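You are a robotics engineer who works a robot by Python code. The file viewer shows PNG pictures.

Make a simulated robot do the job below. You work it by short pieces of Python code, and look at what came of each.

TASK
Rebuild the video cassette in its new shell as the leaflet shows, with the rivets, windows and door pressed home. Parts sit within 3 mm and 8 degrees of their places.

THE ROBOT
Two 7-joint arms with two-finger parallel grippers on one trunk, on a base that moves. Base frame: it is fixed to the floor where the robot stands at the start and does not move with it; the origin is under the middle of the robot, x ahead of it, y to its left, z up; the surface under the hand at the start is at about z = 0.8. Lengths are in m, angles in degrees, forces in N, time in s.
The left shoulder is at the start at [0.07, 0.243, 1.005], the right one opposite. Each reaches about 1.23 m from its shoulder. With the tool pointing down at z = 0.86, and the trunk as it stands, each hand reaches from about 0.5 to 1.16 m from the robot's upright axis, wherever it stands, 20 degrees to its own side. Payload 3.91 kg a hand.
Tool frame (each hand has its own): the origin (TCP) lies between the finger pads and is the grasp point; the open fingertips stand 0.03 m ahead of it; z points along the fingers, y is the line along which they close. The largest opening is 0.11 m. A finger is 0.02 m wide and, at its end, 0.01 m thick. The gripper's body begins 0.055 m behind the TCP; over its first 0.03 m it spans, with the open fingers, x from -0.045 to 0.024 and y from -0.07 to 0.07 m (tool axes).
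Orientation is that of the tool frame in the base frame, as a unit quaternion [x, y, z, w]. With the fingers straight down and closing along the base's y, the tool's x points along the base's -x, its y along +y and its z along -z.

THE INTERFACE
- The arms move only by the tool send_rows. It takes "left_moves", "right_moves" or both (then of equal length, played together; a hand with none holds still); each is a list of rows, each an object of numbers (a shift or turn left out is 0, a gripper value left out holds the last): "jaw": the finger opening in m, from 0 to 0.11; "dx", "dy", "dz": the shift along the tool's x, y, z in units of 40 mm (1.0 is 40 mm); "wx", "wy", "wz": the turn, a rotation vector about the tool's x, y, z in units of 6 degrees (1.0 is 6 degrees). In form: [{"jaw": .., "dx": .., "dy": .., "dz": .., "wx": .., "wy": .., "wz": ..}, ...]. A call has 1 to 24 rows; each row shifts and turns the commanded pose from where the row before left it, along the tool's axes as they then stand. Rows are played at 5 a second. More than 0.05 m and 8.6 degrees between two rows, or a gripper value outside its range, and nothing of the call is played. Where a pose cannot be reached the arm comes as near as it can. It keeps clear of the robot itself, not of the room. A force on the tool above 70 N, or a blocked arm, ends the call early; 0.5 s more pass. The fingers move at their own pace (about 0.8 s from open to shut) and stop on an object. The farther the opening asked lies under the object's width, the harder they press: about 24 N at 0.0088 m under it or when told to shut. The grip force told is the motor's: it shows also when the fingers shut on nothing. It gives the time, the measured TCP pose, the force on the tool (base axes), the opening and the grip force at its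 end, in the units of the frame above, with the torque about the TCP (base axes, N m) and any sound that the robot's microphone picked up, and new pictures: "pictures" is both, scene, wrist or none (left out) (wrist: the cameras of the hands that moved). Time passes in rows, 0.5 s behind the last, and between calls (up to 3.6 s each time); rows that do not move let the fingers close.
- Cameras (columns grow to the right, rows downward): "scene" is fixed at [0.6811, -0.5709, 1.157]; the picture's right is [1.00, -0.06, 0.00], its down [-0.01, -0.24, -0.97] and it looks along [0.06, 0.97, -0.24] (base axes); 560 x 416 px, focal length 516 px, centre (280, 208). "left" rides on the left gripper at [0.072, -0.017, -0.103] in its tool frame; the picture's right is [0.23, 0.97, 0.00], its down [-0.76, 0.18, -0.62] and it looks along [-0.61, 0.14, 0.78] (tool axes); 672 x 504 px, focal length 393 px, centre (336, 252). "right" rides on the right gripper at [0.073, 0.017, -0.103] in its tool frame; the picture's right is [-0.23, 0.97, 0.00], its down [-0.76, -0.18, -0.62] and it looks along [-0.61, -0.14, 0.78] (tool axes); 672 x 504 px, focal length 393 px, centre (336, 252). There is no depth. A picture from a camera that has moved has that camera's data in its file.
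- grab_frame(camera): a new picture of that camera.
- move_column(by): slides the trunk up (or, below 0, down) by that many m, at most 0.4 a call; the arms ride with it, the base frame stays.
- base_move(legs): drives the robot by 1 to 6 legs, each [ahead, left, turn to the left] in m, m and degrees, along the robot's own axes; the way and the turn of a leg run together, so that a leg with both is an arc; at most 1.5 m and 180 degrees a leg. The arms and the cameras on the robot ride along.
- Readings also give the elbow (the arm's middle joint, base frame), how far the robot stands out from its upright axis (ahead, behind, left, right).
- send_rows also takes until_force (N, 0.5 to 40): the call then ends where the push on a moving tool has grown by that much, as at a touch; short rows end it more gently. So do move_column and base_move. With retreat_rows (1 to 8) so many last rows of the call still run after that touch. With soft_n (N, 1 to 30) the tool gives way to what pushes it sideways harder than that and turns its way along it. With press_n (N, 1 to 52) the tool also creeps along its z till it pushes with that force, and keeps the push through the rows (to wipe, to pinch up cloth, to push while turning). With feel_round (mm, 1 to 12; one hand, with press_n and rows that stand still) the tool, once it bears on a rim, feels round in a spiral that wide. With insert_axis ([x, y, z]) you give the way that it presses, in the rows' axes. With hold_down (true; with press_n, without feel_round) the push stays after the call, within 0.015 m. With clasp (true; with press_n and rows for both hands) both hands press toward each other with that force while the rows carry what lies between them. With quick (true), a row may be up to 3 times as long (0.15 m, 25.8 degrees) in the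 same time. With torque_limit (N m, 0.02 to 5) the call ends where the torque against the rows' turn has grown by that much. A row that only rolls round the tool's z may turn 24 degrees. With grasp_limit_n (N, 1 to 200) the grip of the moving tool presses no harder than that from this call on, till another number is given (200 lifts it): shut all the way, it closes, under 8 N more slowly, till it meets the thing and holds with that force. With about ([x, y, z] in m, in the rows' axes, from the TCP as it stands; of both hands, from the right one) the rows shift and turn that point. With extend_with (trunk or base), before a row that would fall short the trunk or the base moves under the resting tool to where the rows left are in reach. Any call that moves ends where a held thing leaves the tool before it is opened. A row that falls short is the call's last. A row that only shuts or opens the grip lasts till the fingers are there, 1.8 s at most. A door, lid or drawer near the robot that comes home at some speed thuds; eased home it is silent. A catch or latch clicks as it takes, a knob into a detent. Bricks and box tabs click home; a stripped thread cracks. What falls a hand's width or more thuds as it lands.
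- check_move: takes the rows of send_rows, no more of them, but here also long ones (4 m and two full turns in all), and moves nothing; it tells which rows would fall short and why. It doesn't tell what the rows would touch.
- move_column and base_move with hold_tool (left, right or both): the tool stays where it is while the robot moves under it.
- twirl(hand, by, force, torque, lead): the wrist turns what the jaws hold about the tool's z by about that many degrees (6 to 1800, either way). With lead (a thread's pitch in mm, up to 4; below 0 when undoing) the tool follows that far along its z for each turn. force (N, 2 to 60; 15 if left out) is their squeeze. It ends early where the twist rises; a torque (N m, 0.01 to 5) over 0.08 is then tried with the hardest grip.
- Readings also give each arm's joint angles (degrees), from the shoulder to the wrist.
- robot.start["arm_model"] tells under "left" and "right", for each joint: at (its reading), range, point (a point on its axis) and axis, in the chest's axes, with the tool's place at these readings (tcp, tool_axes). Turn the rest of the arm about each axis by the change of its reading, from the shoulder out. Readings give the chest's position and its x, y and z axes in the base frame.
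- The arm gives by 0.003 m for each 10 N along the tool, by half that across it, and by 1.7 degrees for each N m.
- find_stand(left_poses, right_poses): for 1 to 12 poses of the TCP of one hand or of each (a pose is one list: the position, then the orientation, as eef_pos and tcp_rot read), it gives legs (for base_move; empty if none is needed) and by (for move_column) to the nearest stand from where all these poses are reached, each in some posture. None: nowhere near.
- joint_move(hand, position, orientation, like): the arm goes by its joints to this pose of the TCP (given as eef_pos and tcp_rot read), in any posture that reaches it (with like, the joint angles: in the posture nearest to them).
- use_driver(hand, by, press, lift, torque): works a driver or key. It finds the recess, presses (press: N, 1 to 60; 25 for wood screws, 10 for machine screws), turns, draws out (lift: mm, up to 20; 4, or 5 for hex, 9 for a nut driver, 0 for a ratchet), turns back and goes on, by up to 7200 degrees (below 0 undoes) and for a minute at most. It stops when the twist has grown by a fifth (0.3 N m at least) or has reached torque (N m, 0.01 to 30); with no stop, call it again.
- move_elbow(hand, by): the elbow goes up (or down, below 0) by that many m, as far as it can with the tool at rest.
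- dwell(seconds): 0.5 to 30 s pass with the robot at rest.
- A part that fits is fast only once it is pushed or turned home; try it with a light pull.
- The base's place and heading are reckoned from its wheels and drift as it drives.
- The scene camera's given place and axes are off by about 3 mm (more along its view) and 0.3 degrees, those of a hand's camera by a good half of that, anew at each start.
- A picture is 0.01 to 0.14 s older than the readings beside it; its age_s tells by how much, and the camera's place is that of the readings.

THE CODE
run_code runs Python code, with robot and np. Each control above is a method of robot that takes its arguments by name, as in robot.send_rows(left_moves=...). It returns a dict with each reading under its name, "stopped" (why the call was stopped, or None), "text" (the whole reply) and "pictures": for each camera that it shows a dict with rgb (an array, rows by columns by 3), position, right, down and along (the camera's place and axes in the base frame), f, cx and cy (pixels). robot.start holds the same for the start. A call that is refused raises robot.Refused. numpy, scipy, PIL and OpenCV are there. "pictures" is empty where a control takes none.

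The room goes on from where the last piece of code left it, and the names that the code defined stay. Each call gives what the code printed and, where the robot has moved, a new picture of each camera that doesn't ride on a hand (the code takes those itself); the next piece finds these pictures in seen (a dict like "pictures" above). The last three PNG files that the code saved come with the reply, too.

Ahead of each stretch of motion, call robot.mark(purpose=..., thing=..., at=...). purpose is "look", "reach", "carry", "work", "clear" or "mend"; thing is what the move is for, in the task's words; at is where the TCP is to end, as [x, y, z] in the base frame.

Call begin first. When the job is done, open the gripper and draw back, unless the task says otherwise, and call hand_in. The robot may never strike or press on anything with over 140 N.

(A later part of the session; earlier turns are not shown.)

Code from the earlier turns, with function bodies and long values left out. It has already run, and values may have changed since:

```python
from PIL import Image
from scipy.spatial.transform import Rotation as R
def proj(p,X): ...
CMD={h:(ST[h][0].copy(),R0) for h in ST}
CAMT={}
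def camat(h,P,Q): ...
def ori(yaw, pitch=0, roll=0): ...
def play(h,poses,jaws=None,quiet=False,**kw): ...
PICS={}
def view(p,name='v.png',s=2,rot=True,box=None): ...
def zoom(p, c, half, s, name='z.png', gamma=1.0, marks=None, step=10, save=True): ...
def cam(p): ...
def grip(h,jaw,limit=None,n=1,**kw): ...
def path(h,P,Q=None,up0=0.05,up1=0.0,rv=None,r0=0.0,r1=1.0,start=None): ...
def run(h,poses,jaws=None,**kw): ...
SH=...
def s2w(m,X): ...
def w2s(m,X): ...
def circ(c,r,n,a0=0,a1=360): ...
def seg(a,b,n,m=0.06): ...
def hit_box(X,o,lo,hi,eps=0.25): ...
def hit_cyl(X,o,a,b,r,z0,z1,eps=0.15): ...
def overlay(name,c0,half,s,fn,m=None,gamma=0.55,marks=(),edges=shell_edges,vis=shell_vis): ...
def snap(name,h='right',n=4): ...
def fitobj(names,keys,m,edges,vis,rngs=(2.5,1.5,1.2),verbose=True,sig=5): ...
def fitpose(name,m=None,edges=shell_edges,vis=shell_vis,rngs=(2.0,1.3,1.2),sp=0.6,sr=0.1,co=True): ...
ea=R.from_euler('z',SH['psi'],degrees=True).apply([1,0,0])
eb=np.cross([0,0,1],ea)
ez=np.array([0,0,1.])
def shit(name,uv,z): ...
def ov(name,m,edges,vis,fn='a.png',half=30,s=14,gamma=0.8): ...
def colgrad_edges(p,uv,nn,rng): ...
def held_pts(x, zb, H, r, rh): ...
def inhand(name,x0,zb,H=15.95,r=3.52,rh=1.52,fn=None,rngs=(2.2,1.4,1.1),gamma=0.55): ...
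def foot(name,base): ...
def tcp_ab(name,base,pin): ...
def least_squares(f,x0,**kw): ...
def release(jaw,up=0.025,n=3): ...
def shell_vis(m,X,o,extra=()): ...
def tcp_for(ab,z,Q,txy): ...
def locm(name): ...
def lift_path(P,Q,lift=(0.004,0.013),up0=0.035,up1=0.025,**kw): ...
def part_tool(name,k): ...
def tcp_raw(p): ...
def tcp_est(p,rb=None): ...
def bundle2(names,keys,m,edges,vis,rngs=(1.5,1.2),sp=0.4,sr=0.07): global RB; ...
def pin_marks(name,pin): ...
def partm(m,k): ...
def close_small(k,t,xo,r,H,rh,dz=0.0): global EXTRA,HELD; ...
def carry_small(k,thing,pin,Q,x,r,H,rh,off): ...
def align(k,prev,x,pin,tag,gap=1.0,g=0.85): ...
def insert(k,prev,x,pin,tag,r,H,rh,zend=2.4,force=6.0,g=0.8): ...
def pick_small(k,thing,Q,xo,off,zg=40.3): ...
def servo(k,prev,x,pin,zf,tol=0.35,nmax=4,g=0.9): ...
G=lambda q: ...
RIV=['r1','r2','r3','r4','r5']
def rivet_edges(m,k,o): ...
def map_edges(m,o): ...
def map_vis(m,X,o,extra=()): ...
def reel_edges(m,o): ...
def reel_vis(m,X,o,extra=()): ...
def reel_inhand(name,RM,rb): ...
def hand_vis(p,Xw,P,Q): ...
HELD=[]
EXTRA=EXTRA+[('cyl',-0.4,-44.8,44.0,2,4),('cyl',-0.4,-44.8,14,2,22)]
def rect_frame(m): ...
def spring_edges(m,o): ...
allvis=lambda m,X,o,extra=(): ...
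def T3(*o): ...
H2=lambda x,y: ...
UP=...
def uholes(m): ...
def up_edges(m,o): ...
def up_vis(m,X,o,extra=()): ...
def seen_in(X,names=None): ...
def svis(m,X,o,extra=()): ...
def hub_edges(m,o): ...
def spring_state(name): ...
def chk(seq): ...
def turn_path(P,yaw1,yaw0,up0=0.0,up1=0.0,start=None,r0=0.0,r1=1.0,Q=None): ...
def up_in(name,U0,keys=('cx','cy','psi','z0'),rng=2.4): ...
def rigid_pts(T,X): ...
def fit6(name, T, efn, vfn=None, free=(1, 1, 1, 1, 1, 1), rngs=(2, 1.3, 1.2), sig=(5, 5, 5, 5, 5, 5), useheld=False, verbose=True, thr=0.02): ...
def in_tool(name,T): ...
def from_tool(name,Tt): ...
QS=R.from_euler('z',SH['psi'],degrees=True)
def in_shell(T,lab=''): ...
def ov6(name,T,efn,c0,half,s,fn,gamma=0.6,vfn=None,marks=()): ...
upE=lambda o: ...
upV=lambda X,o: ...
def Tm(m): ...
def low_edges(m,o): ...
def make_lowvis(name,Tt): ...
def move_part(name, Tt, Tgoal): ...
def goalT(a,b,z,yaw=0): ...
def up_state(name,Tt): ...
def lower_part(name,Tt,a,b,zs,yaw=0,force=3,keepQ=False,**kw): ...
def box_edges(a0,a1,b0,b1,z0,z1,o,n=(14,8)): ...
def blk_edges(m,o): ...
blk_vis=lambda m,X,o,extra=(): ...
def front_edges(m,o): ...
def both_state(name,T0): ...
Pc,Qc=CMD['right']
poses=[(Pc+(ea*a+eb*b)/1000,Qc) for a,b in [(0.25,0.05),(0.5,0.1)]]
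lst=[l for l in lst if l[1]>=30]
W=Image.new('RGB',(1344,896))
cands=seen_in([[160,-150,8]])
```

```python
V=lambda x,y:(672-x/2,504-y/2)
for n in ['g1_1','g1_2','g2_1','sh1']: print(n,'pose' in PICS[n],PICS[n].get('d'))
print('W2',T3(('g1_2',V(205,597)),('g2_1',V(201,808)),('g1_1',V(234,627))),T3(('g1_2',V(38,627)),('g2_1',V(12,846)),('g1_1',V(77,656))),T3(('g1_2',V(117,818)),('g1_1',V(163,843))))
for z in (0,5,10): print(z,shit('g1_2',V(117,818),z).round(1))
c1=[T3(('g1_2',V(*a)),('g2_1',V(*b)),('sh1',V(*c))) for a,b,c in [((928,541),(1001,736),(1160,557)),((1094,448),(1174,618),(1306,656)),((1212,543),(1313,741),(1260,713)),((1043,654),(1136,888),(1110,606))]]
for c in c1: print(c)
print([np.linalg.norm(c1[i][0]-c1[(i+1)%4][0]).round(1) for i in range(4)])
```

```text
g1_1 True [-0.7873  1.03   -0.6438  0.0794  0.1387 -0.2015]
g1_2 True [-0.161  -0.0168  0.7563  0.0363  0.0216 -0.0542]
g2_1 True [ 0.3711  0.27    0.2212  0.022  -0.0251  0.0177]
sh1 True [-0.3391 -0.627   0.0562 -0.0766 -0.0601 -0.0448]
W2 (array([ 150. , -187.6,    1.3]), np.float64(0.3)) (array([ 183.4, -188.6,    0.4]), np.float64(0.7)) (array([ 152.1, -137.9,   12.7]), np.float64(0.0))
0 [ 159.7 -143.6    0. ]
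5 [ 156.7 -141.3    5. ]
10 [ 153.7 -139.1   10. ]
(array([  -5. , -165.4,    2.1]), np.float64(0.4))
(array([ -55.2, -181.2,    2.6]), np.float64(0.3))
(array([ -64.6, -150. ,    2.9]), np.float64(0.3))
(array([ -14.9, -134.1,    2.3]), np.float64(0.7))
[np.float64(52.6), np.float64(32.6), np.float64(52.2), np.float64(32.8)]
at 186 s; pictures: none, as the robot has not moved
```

```python
EXTRA.append(('box',(-46.4,-93.5,12),(56.4,93.5,24)))
Qr=ori(SH['psi']-90)
def rv_edges(m,o):
    E=[rivet_edges(m,k,o) for k in RIV]+[blk_edges(m,o)]
    return np.vstack([e[0] for e in E]),np.vstack([e[1] for e in E])
def rv_vis(m,X,o,extra=()):
    v=[]; ab=[e[1] for e in extra if e[0]=='absent']
    for i,k in enumerate(RIV):
        x=X[114*i:114*i+114]; a,b=m[k+'_a'],m[k+'_b']; head=np.arange(114)<56
        h=hit_cyl(x,o,a,b,m['sr'],m['pzb'],m['sH'],0.05)
        if k in ab: h|=head
        else: h|=np.where(head,hit_cyl(x,o,a,b,m['vr'],m['vH']-m['vt'],m['vH'],0.05),hit_cyl(x,o,a,b,m['vr']+0.7,m['vH']-m['vt']-0.7,m['vH'],0)|hit_cyl(x,o,a,b,2.0,m['sH'],m['vH'],0))
        v.append(~h)
    return np.concatenate(v+[X[570:,2]>-100])
Pg=tcp_for((SH['r1_a'],SH['r1_b']),40.9,Qr,(0,-0.25))
robot.mark(purpose='reach',thing='rivet',at=[float(v) for v in Pg])
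Pc,Qc=CMD['right']; pre=[(Pc+(ea*a+ez*z)/1000,Qc) for a,z in [(-2.5,0.5),(-3.5,9),(-3.5,24)]]
poses=pre+path('right',Pg+ez*0.008,Qr,up0=0.02,up1=0.035,start=pre[-1])
print(len(poses),[w2s(SH,p)[0].round(0).tolist() for p,q in poses])
r=run('right',poses,[None]*4+[0.014]*(len(poses)-4))
snap('r1_1'); fitpose('r1_1',edges=rv_edges,vis=rv_vis); view(PICS['r1_1'],'a.png',2)
overlay('r1_1',(300,200),(130,130),4,'b.png',SH,0.8,edges=rv_edges,vis=rv_vis)
```

```text
10 [[3.0, 3.0, 38.0], [2.0, 3.0, 46.0], [2.0, 3.0, 61.0], [10.0, -7.0, 75.0], [30.0, -31.0, 79.0], [54.0, -59.0, 81.0], [79.0, -90.0, 81.0], [103.0, -119.0, 78.0], [122.0, -141.0, 68.0], [125.0, -145.0, 49.0]]
t 188.5 stopped None pos [0.753, 0.2859, 0.856] rot [0.619, 0.786, -0.001, 0.001] F [-0.2, 0.1, 0.4] T [0.0, 0.02, 0.0] w 0.014 gf 0.0
    ["right joints allow a turn about the tool's z of: [180.0, -150.0]"]
r1_1 n 95 med 0.4 d [-0.03 -1.63 -0.28 -0.08 -0.02 -0.06] | tcp(shell) [ 125.34 -146.08   48.27] rot [ 0.21 -0.03 90.28] | tcp-cmd [ 0.09 -1.03 -0.63]
b.png origin 170 70 scale 4
at 189 s; pictures: scene, a.png, b.png
```

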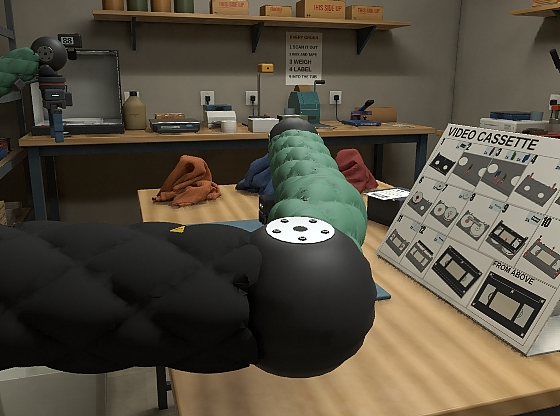

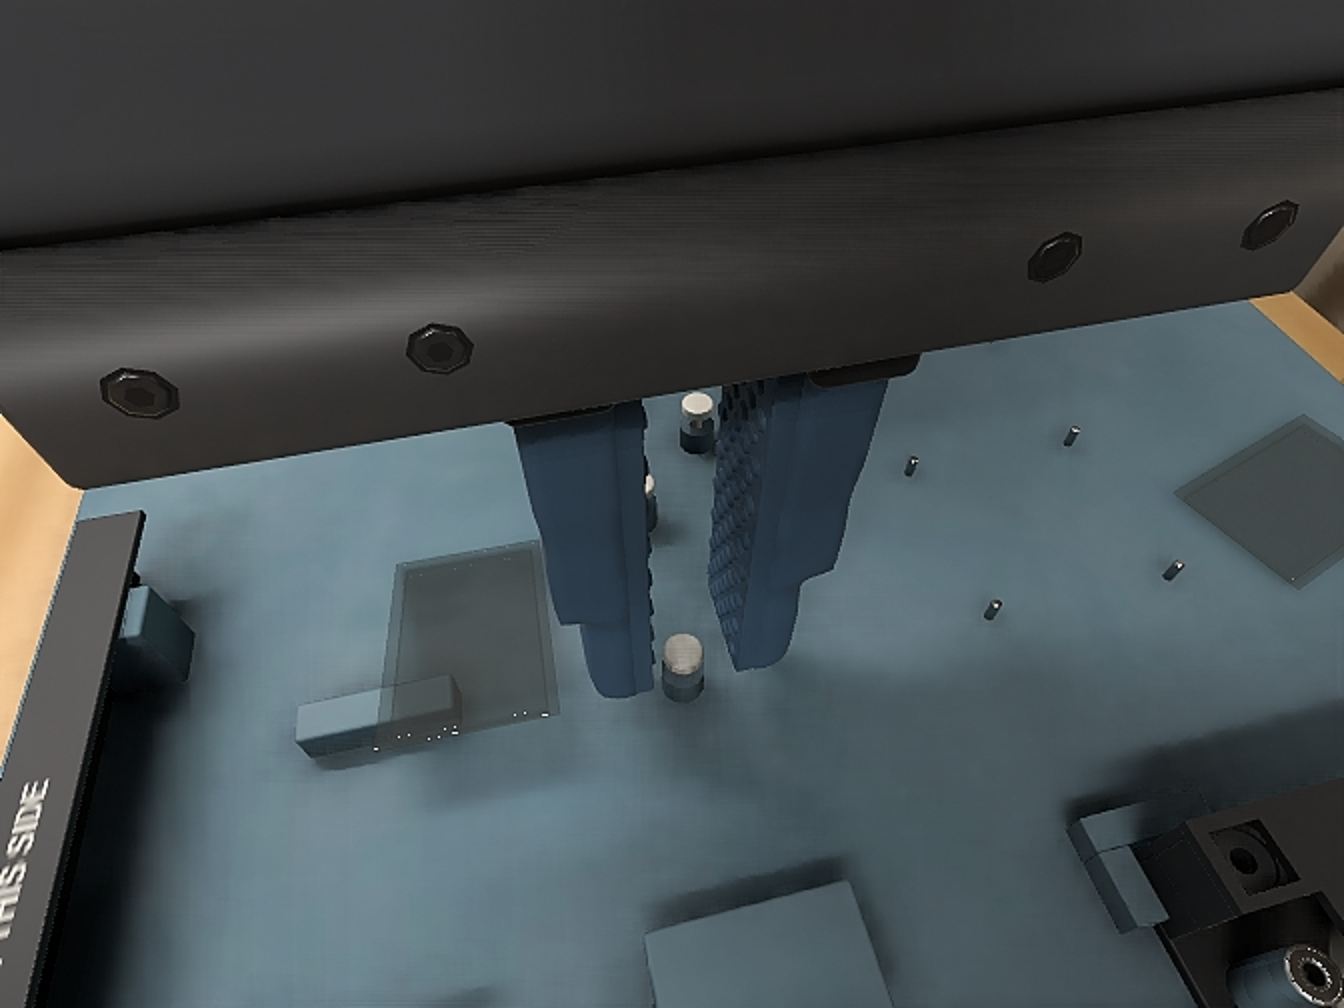

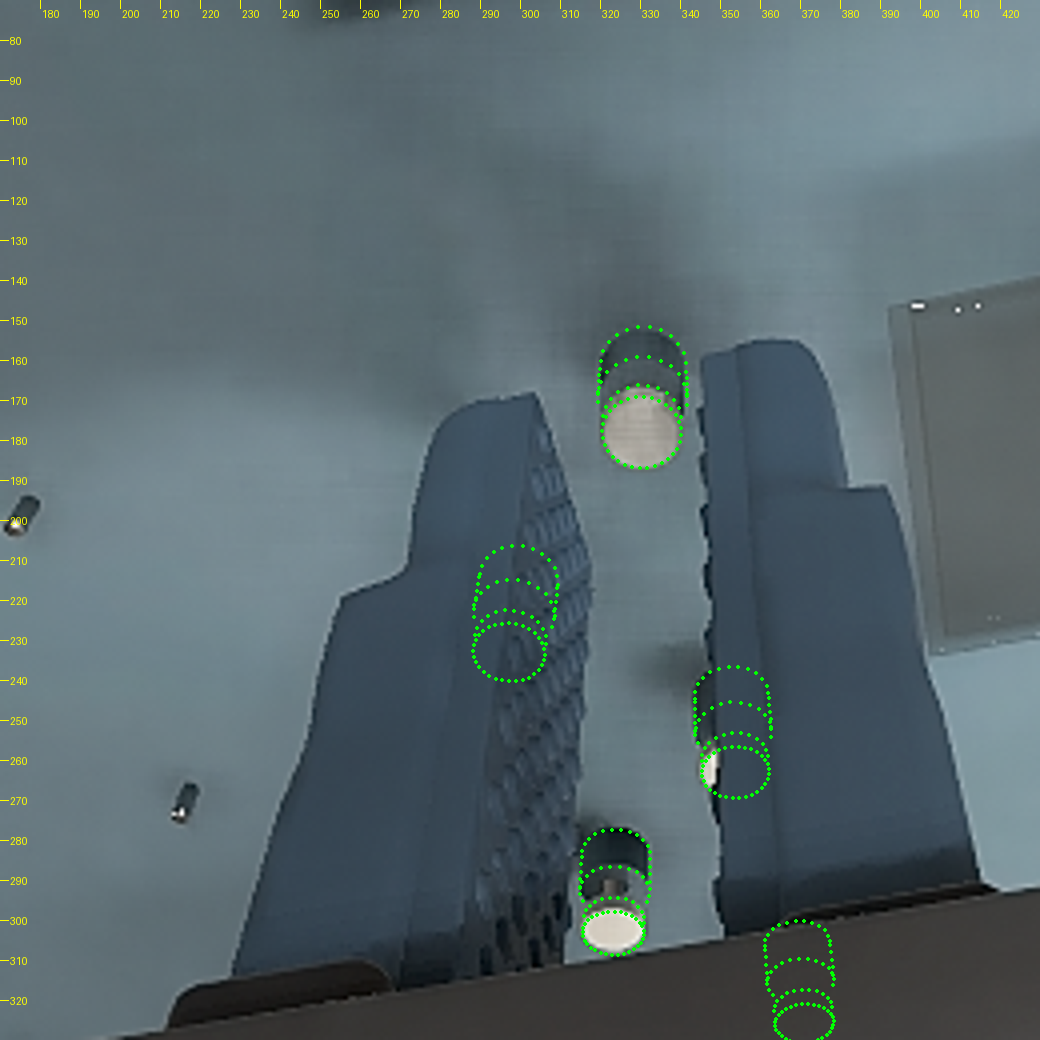

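```python
p=PICS['r1_1']
TA=goalT(-0.05,-0.3,12.2,0.2)
zoom(p,(65,65),(62,52),10,'a.png',0.45)
def top_edges(m,o):
    X,T=up_edges(UP,o); Tw=TA
    return w2s(m,rigid_pts(Tw,X)),(QS.inv()*Tw[1]).apply(T)
NT=len(top_edges(SH,np.array([0,0,200.]))[0])
def all_edges(m,o):
    E=[rv_edges(m,o),top_edges(m,o),circ((48,-71,17.9),3.75,20),circ((50.2,-52,18.35),3.55,20),circ((48,71,17.9),3.75,20),circ((50.2,52,18.35),3.55,20),seg((m['Af'],-75,m['Tf']),(m['Af'],75,m['Tf']),40)]
    return np.vstack([e[0] for e in E]),np.vstack([e[1] for e in E])
NR=len(rv_edges(SH,np.array([0,0,200.]))[0])
def all_vis(m,X,o,extra=()):
    v=np.ones(len(X),bool); v[:NR]=rv_vis(m,X[:NR],o,extra); v[NR:NR+NT]=X[NR:NR+NT,2]>13.5
    Y=X[NR+NT:]; v[NR+NT:]=~(hit_box(Y,o,(-46.4,-93.5,21.5),(44,93.5,24.5),0)|hit_box(Y,o,(40,-94,0),(57,-80,24.5),0)|hit_box(Y,o,(40,80,0),(57,94,24.5),0))
    v[:NR]&=~hit_box(X[:NR],o,(-47,-94,0),(57,94,24.5),0)
    for e in extra:
        if e[0]=='mask': v&=~hit_box(X,o,e[1],e[2],0)
    return v
fitpose('r1_1',edges=all_edges,vis=all_vis)
overlay('r1_1',(185,100),(185,100),3,'b.png',SH,0.6,edges=all_edges,vis=all_vis)
def head_edges(m,o): return circ((m['a'],m['b'],m['zb']),m['r'],32)
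Hh=dict(SH); Hh.update(a=SH['r1_a'],b=SH['r1_b'],zb=14.0,r=3.8); fitobj(['r1_1'],['a','b'],Hh,head_edges,allvis,rngs=(1.5,1.2))
```

```text
a.png origin 3 13 scale 10
r1_1 n 117 med 0.37 d [-0.04 -1.55  0.1  -0.04  0.04  0.05] | tcp(shell) [ 125.35 -146.     48.66] rot [ 0.21  0.05 90.17] | tcp-cmd [ 0.08 -0.95 -0.24]
b.png origin 0 0 scale 3
{'a': 125.3, 'b': -145.2} [(22, np.float64(0.1))]
at 189 s; pictures: a.png, b.png
```

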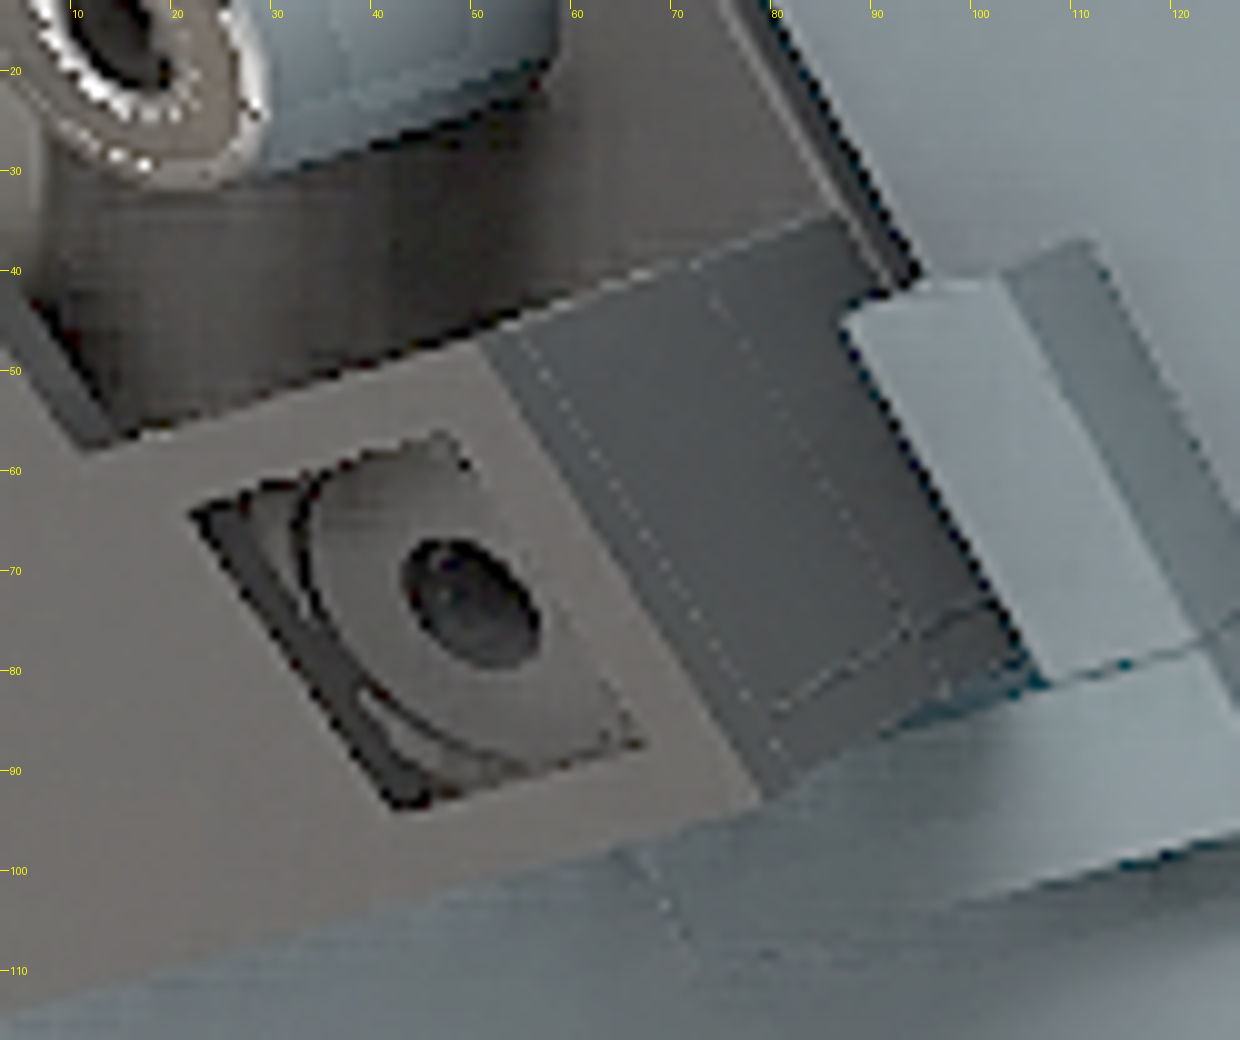

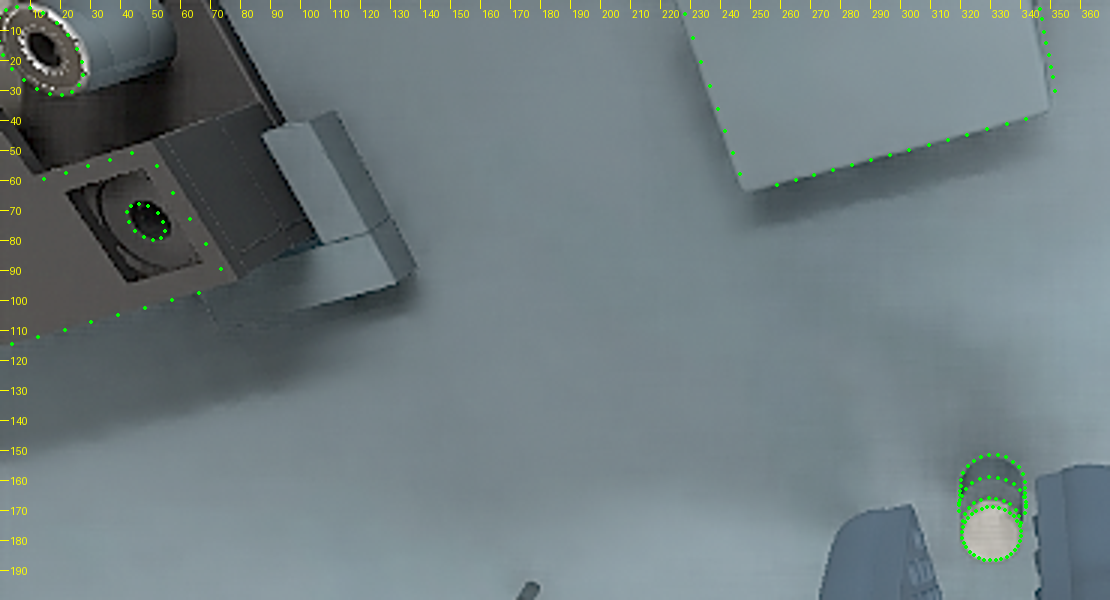

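```python
XO=4.0
def head_tool(name,k):
    Hh=dict(SH); Hh.update(a=SH[k+'_a'],b=SH[k+'_b'],zb=14.0,r=3.8); fitobj([name],['a','b'],Hh,head_edges,allvis,rngs=(1.8,1.2))
    P,Q=PICS[name]['pose']; t=Q.inv().apply(s2w(SH,[Hh['a'],Hh['b'],14.0])[0]-P)*1000; print('head top in tool',t.round(2)); return np.array([Hh['a'],Hh['b']]),t
def down_to_rivet(k,name,ab,zt=40.9):
    P,Q=PICS[name]['pose']; Pg=tcp_for(ab,zt,Q,(XO,-0.25)); Pc,Qc=PICS[name]['cmd']; off=Pc-P
    mid=Pg+ez*0.0035
    return play('right',[(mid+off,Qc),(Pg+ez*0.001+off,Qc),(Pg+off,Qc)])
ab,t=head_tool('r1_1','r1'); down_to_rivet('r1','r1_1',ab)
snap('r1_2'); fitpose('r1_2',edges=all_edges,vis=all_vis); ab,t=head_tool('r1_2','r1')
overlay('r1_2',(328,185),36,12,'b.png',SH,0.8,edges=rv_edges,vis=rv_vis)
```

```text
{'a': 125.3, 'b': -145.2} [(22, np.float64(0.1))]
head top in tool [ 0.87  0.05 34.66]
t 189.4 stopped None pos [0.753, 0.282, 0.8489] rot [0.619, 0.786, -0.001, 0.002] F [-0.2, -0.4, 0.2] T [0.01, 0.04, 0.04] w 0.014 gf 0.0
    ["right joints allow a turn about the tool's z of: [180.0, -150.0]"]
r1_2 n 99 med 0.41 d [ 0.03 -1.04 -0.49 -0.02  0.02  0.02] | tcp(shell) [ 125.21 -149.63   41.02] rot [ 0.18 -0.11 90.23] | tcp-cmd [-0.14 -1.45 -0.13]
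{'a': 125.36, 'b': -145.13} [(23, np.float64(0.1))]
head top in tool [ 4.59  0.15 27.01]
b.png origin 292 149 scale 12
at 189 s; pictures: scene, b.png
```

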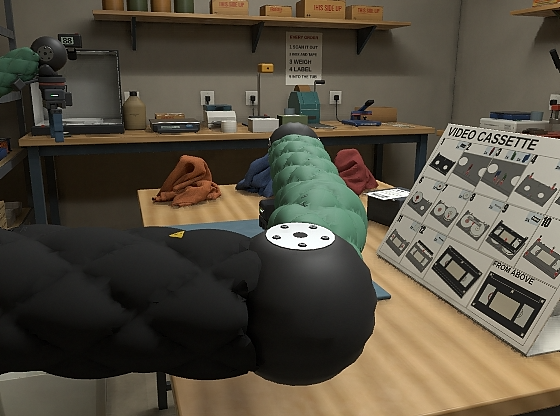

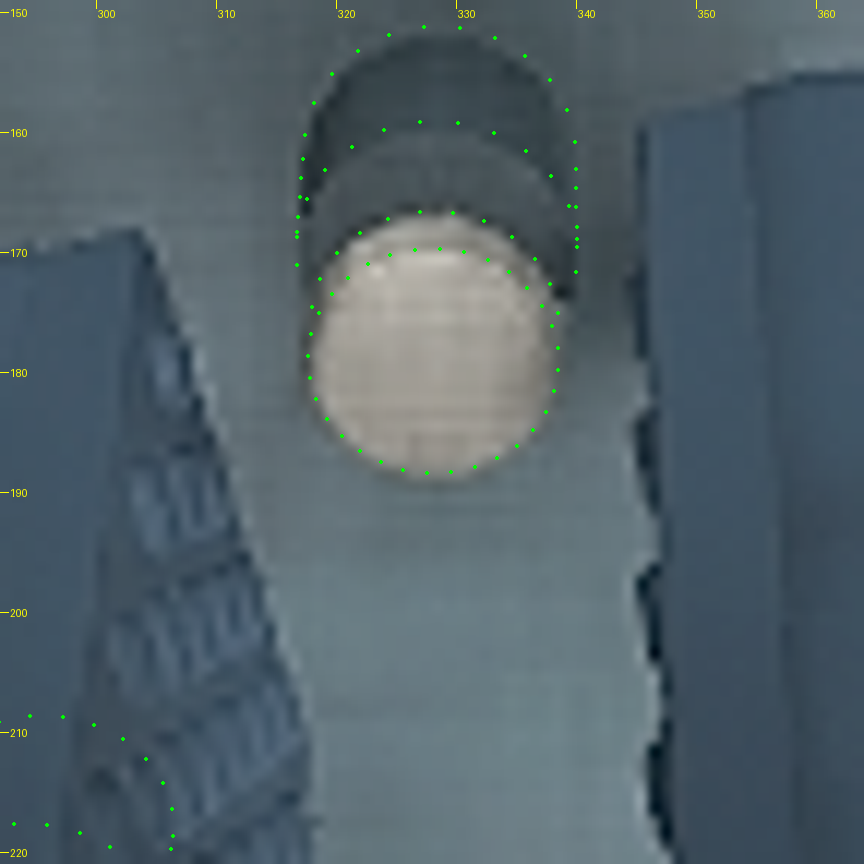

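```python
r=grip('right',0.0,limit=18)
snap('r1_3'); fitpose('r1_3',edges=all_edges,vis=all_vis); ab,t=head_tool('r1_3','r1')
overlay('r1_3',(328,175),30,14,'b.png',SH,0.8,edges=rv_edges,vis=rv_vis)
```

```text
t 190.7 stopped None pos [0.7541, 0.2819, 0.8488] rot [0.619, 0.786, 0.0, 0.001] F [0.3, 0.2, 1.3] T [-0.01, 0.01, 0.0] w 0.0067 gf 22.1
    ["right joints allow a turn about the tool's z of: [180.0, -150.0]"]
r1_3 n 42 med 0.21 d [ 0.49 -0.93  0.52  0.01  0.01  0.02] | tcp(shell) [ 126.06 -149.5    42.12] rot [-0.05  0.01 90.18] | tcp-cmd [ 0.65 -1.12  0.97]
{'a': 125.65, 'b': -145.7} [(2, np.float64(0.0))]
head top in tool [ 3.78 -0.43 28.12]
b.png origin 298 145 scale 14
at 191 s; pictures: scene, b.png
```

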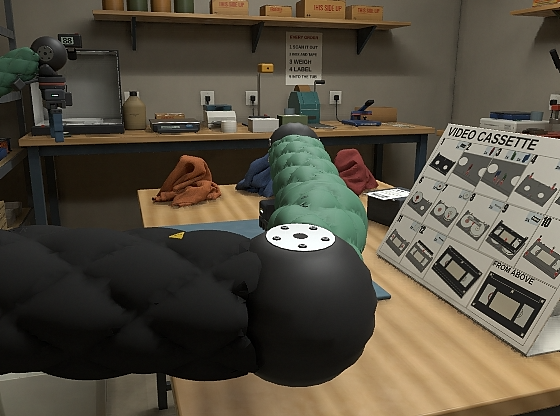

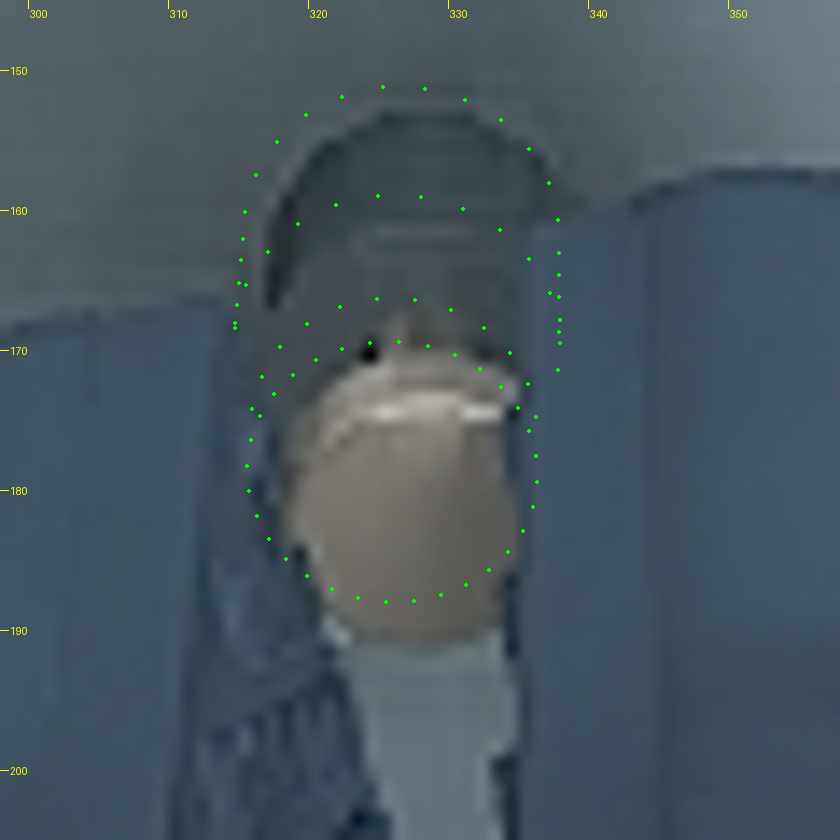

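```python
HOLES={'RL':(-39.5,86.5),'RR':(-39.5,-86.5),'FL':(49.5,86.5),'FR':(49.5,-86.5),'C':(37.0,0.0)}
robot.mark(purpose='carry',thing='rivet',at=[float(v) for v in tcp_for(HOLES['RL'],55,Qr,(XO,-0.25))])
Pc,Qc=CMD['right']; play('right',[(Pc+ez*z,Qc) for z in (0.003,0.009,0.018,0.024)]); EXTRA.append(('absent','r1'))
snap('r1_4',n=8); zoom(PICS['r1_4'],(328,172),26,18,'b.png',0.7); view(PICS['r1_4'],'a.png',2)
```

```text
t 191.9 stopped None pos [0.7526, 0.282, 0.873] rot [0.619, 0.786, 0.0, 0.001] F [0.0, 0.7, 0.7] T [0.02, -0.01, -0.01] w 0.0067 gf 22.4
    ["right joints allow a turn about the tool's z of: [180.0, -150.0]"]
b.png origin 302 146 scale 18
at 192 s; pictures: scene, b.png, a.png
```

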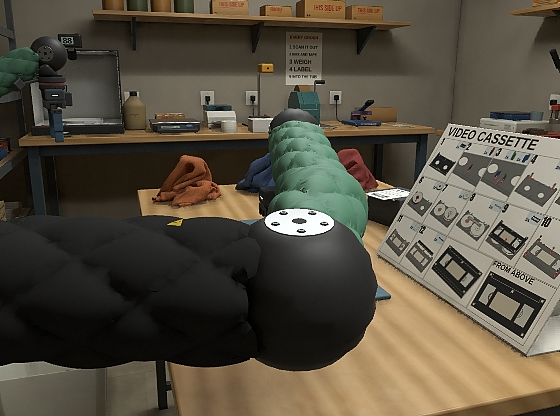

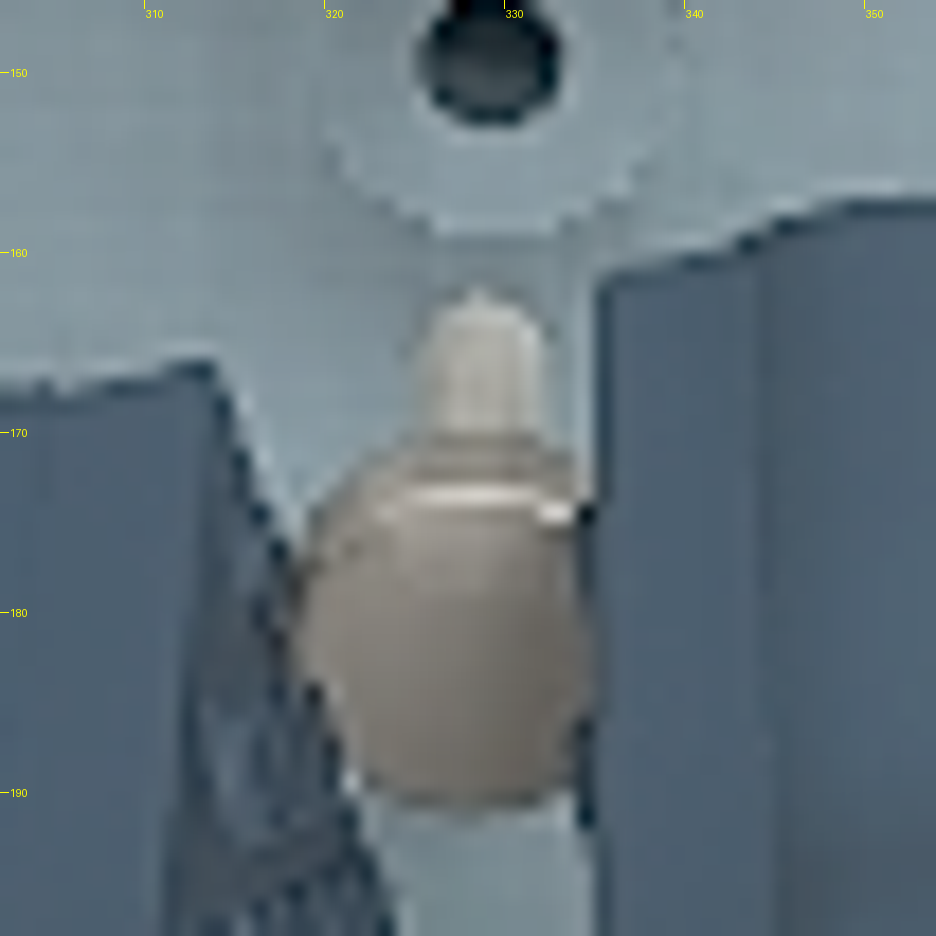

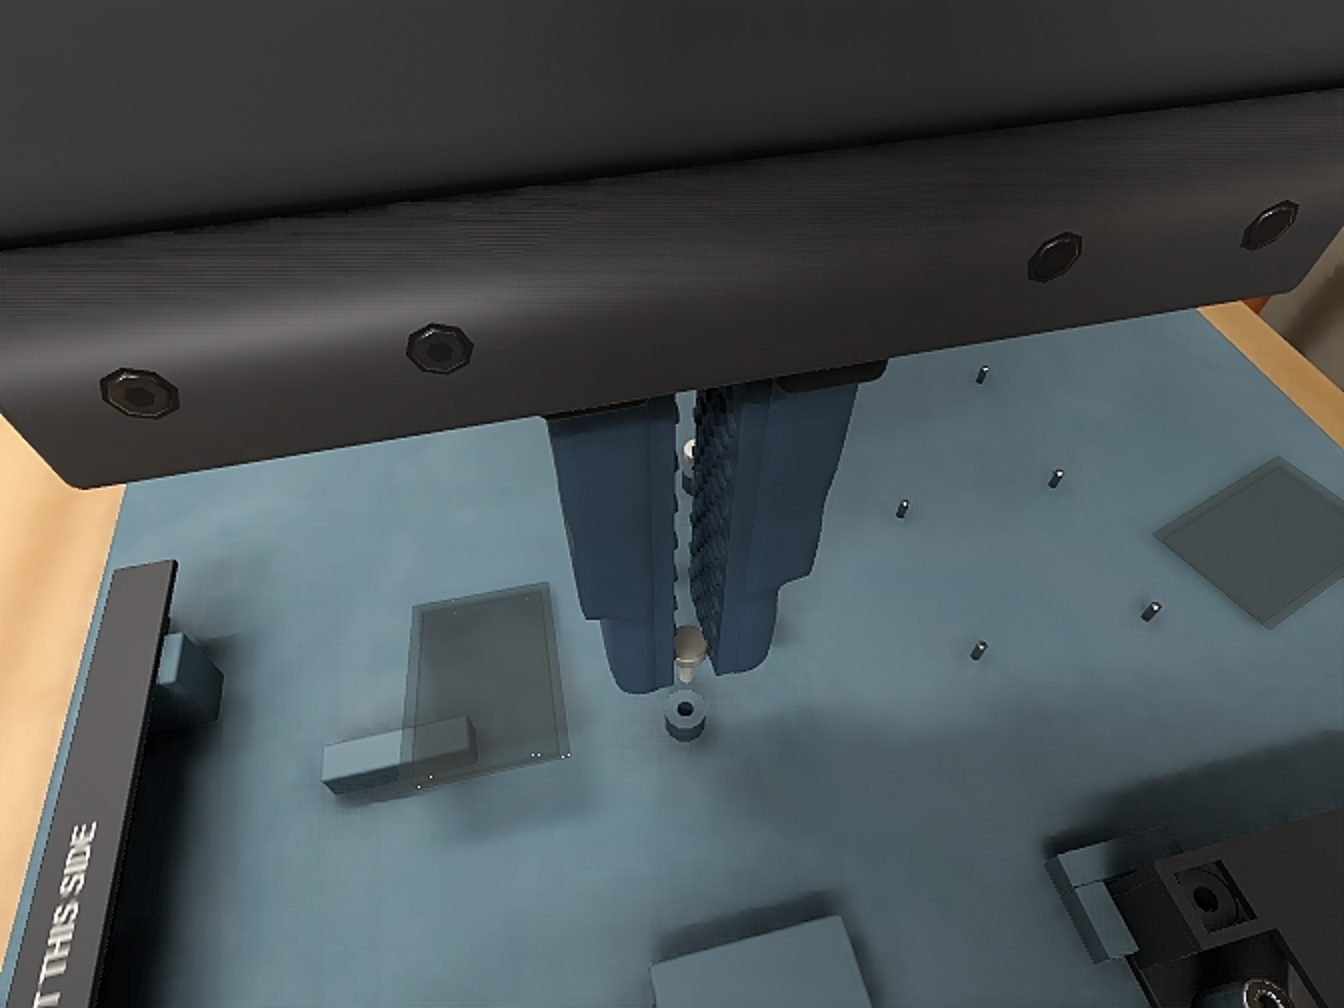

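```python
CT=camat('right',np.zeros(3),R.identity()); OC=CAMT['right'][0]*1000
RL_=13.8; RS=1.28
def riv_pts(x,zh,L=None):
    L=RL_ if L is None else L
    Hc=np.array([x[0],x[1],zh]); ax=np.array([x[2]-x[0],x[3]-x[1],0]); ax[2]=np.sqrt(L*L-ax@ax); B=Hc+ax; ax=ax/L
    d=OC-B; d-=ax*(d@ax); d/=np.linalg.norm(d); q=np.cross(ax,d); Xs=[];Ts=[]
    def ring(c,rr,angs):
        a=np.radians(angs)[:,None]; Xs.append(c+rr*(np.cos(a)*d+np.sin(a)*q)); Ts.append(-np.sin(a)*d+np.cos(a)*q)
    ring(B,RS,np.linspace(-80,80,14)); ring(Hc,3.8,np.linspace(140,220,14)); ring(Hc+ax*2.45,3.8,np.r_[np.linspace(-60,-22,6),np.linspace(22,60,6)])
    for sg in (1,-1):
        t=np.linspace(0.6,3.2,5)[:,None]; Xs.append(B-ax*t+sg*RS*q); Ts.append(np.tile(ax,(5,1)))
    return np.vstack(Xs),np.vstack(Ts),B
def riv_inhand(name,x0,zh,fn=None,rngs=(2.0,1.3,1.1),gamma=0.7,fixhead=False):
    p=PICS[name]; x=np.array(x0,float); x00=x.copy(); w=p['w']*500
    for rng in rngs:
        X,T,B=riv_pts(x,zh); uv=proj(CT,X/1000); t=proj(CT,(X+0.1*T)/1000)-uv; t/=np.linalg.norm(t,axis=1)[:,None]; nn=np.c_[-t[:,1],t[:,0]]
        v=~hit_box(X,OC,(-10,w-0.9,-40),(10,w+12,30.6),0)
        off,st=colgrad_edges(p,uv,nn,rng); v&=st>0.015; tg=uv+nn*off[:,None]; ww=np.clip(st/0.05,0.3,1)
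        def er(x): return ((proj(CT,riv_pts(x,zh)[0]/1000)-tg)*nn).sum(1)[v]
        def f(x): e=er(x)/0.3; return np.r_[ww[v]*np.sign(e)*np.sqrt(np.log1p(e*e)),(x[1]+0.25)/0.3]
        x=least_squares(f,x).x
    X,T,B=riv_pts(x,zh); print(name,'head',x[:2].round(2),'tip',B.round(2),'n',v.sum(),'med',np.median(np.abs(er(x))).round(2))
    if fn: uv=proj(CT,X/1000); zoom(p,uv.mean(0),26,16,fn,gamma=gamma,marks=[(uv[v],(0,255,0)),(tg[v],(255,0,0))])
    return x,B
xr,B=riv_inhand('r1_4',[3.6,-0.25,3.3,-0.25],26.9,'c.png')
HELD[:]=[('cyl',xr[0],xr[1],4.6,26,30),('cyl',B[0],B[1],2.1,29,B[2]+0.8)]
def tcp_tip(ab,ztip,Q,B): return s2w(SH,[ab[0],ab[1],ztip])[0]-Q.apply(np.array(B)/1000)
Pt=tcp_tip(HOLES['RL'],27.0,Qr,B)
poses=path('right',Pt,Qr,up0=0.018,up1=0.022)
print(len(poses),[w2s(SH,p)[0].round(0).tolist() for p,q in poses])
r=run('right',poses)
snap('r1_5',n=6); fitpose('r1_5',edges=all_edges,vis=all_vis); view(PICS['r1_5'],'a.png',2)
print('tip',foot('r1_5',B).round(2))
overlay('r1_5',(345,185),(90,110),5,'b.png',SH,0.5,edges=all_edges,vis=all_vis)
```

```text
r1_4 head [ 3.54 -0.29] tip [ 3.3  -0.12 40.7 ] n 30 med 0.12
c.png origin 303 148 scale 16
9 [[118.0, -137.0, 77.0], [100.0, -113.0, 81.0], [79.0, -83.0, 83.0], [55.0, -49.0, 85.0], [30.0, -15.0, 86.0], [7.0, 19.0, 86.0], [-15.0, 49.0, 85.0], [-32.0, 73.0, 81.0], [-39.0, 83.0, 68.0]]
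t 194.2 stopped None pos [0.5378, 0.4687, 0.8715] rot [0.619, 0.786, -0.001, 0.002] F [0.9, 0.7, 0.5] T [0.01, 0.0, -0.01] w 0.0067 gf 22.2
    ["right joints allow a turn about the tool's z of: [160.0, -170.0]"]
r1_5 n 155 med 0.27 d [-0.19 -1.3  -0.71  0.01 -0.07 -0.03] | tcp(shell) [-40.55  82.51  64.06] rot [ 0.07 -0.16 90.26] | tcp-cmd [-0.97 -0.94 -3.63]
tip [-40.61  85.71  23.36]
b.png origin 255 75 scale 5
at 194 s; pictures: scene, c.png, a.png, b.png
```

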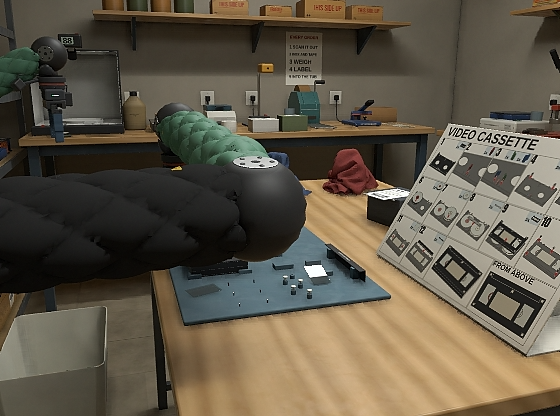

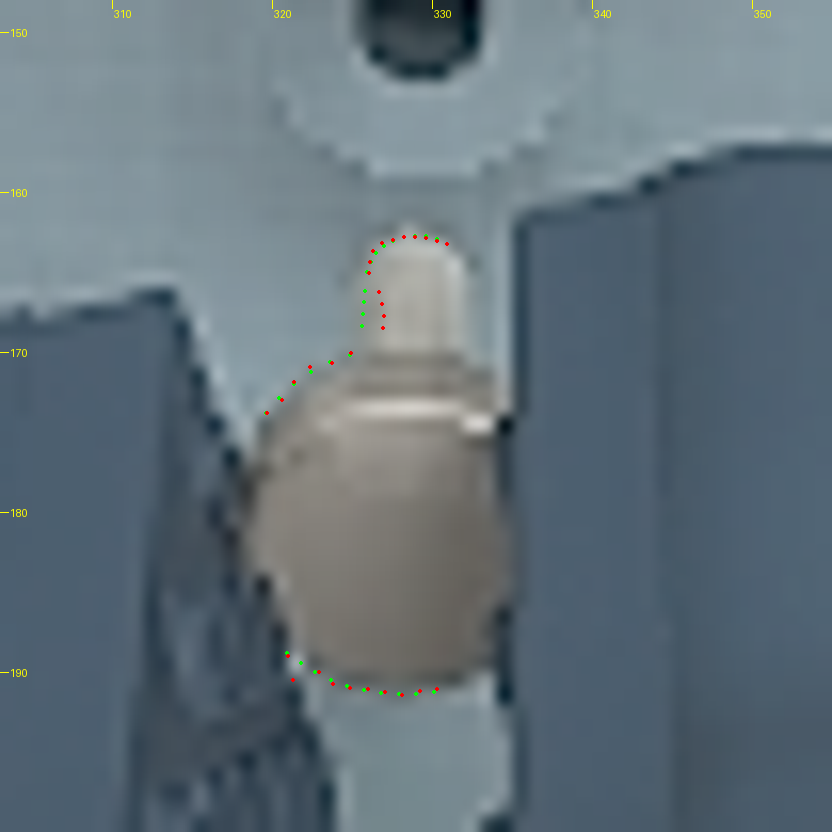

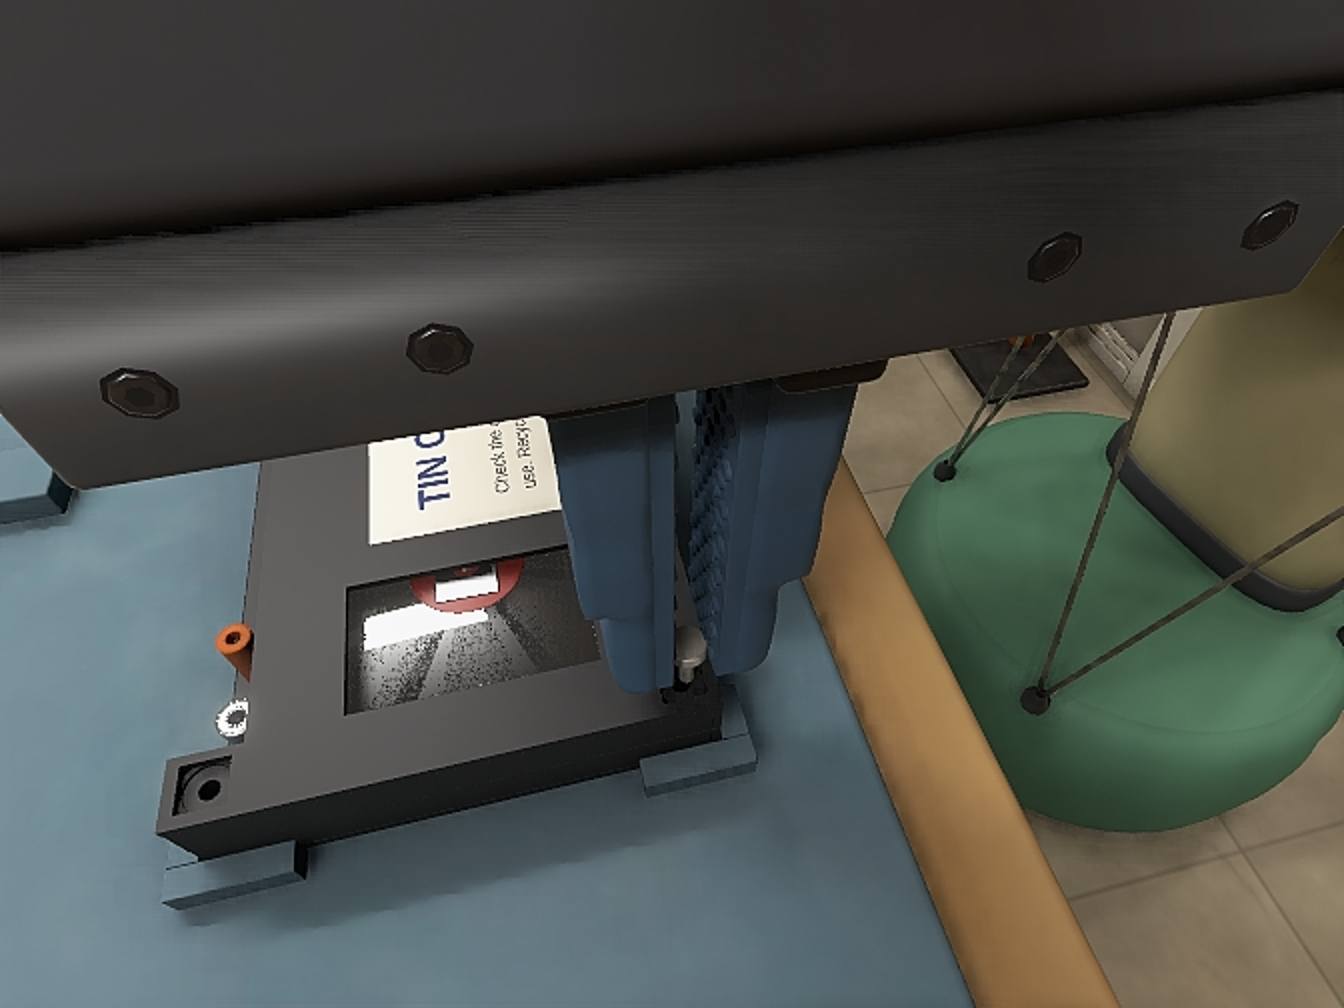

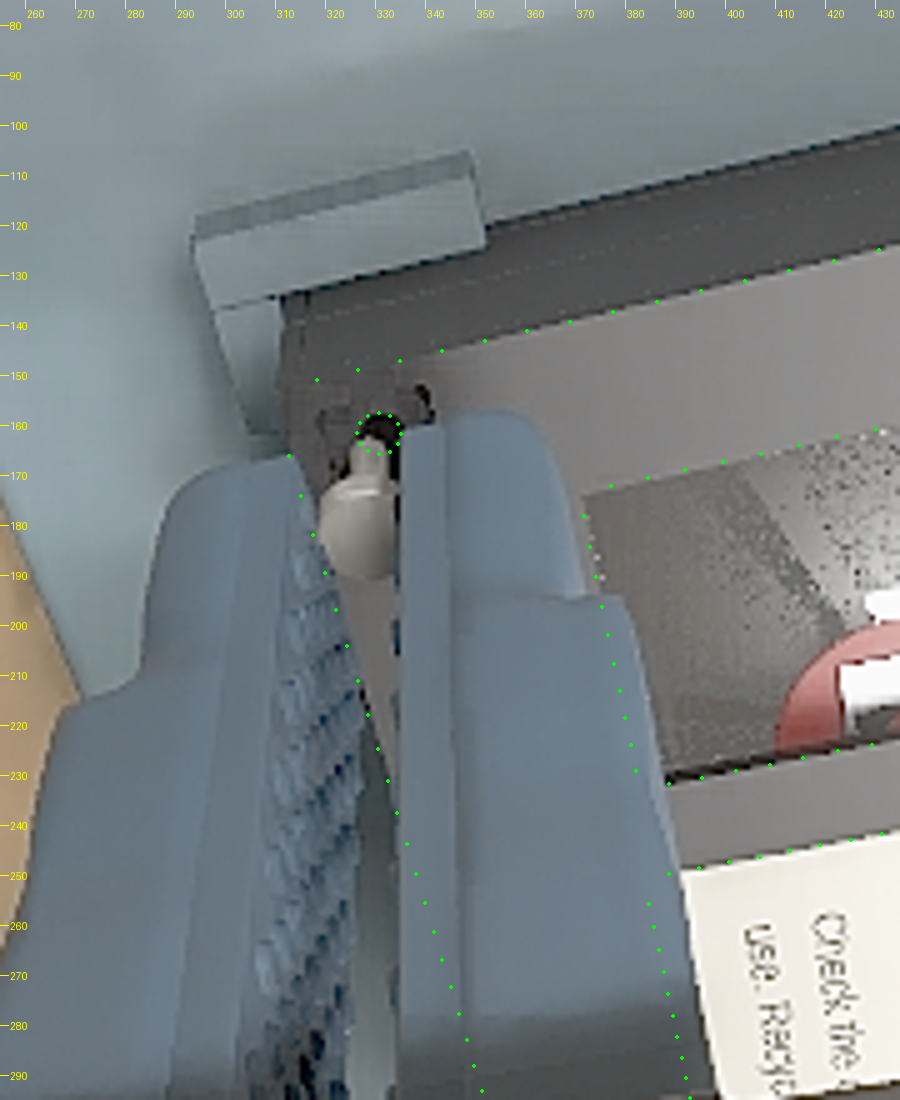

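```python
def hole_fit(name,ab,z=20.75,r=1.8,mask=True,B=None,rngs=(1.8,1.2)):
    Hh=dict(SH); Hh.update(a=ab[0],b=ab[1],zb=z,r=r); fitobj([name],['a','b'],Hh,head_edges,allvis,rngs=rngs); return np.array([Hh['a'],Hh['b']])
def riv_view(name,ab,xr,fn,half=20,s=22,z=20.75,gamma=0.45):
    c=cam(PICS[name]); X,T,B=riv_pts(xr,ZH); uv=proj(CT,X/1000)
    zoom(PICS[name],proj(CT,B[None]/1000)[0]+[0,2],half,s,fn,gamma=gamma,marks=[(uv,(255,0,0)),(proj(c,s2w(SH,circ((ab[0],ab[1],z),1.8,20)[0])),(0,255,0))])
ZH=26.9
xr,B=riv_inhand('r1_5',xr,ZH)
hu=hole_fit('r1_5',(-39.85,86.06)); riv_view('r1_5',hu,xr,'a.png')
hf=hole_fit('r1_5',(49.1,86.4)); zoom(PICS['r1_5'],(570,110),24,18,'b.png',0.45)
print('tip',foot('r1_5',B).round(2))
```

```text
r1_5 head [3.54 0.01] tip [ 3.39 -0.3  40.7 ] n 31 med 0.11
{'a': -39.85, 'b': 86.06} []
a.png origin 309 148 scale 22
{'a': 49.39, 'b': 86.17} [(32, np.float64(0.13))]
b.png origin 546 86 scale 18
tip [-40.8   85.8   23.36]
at 194 s; pictures: a.png, b.png
```

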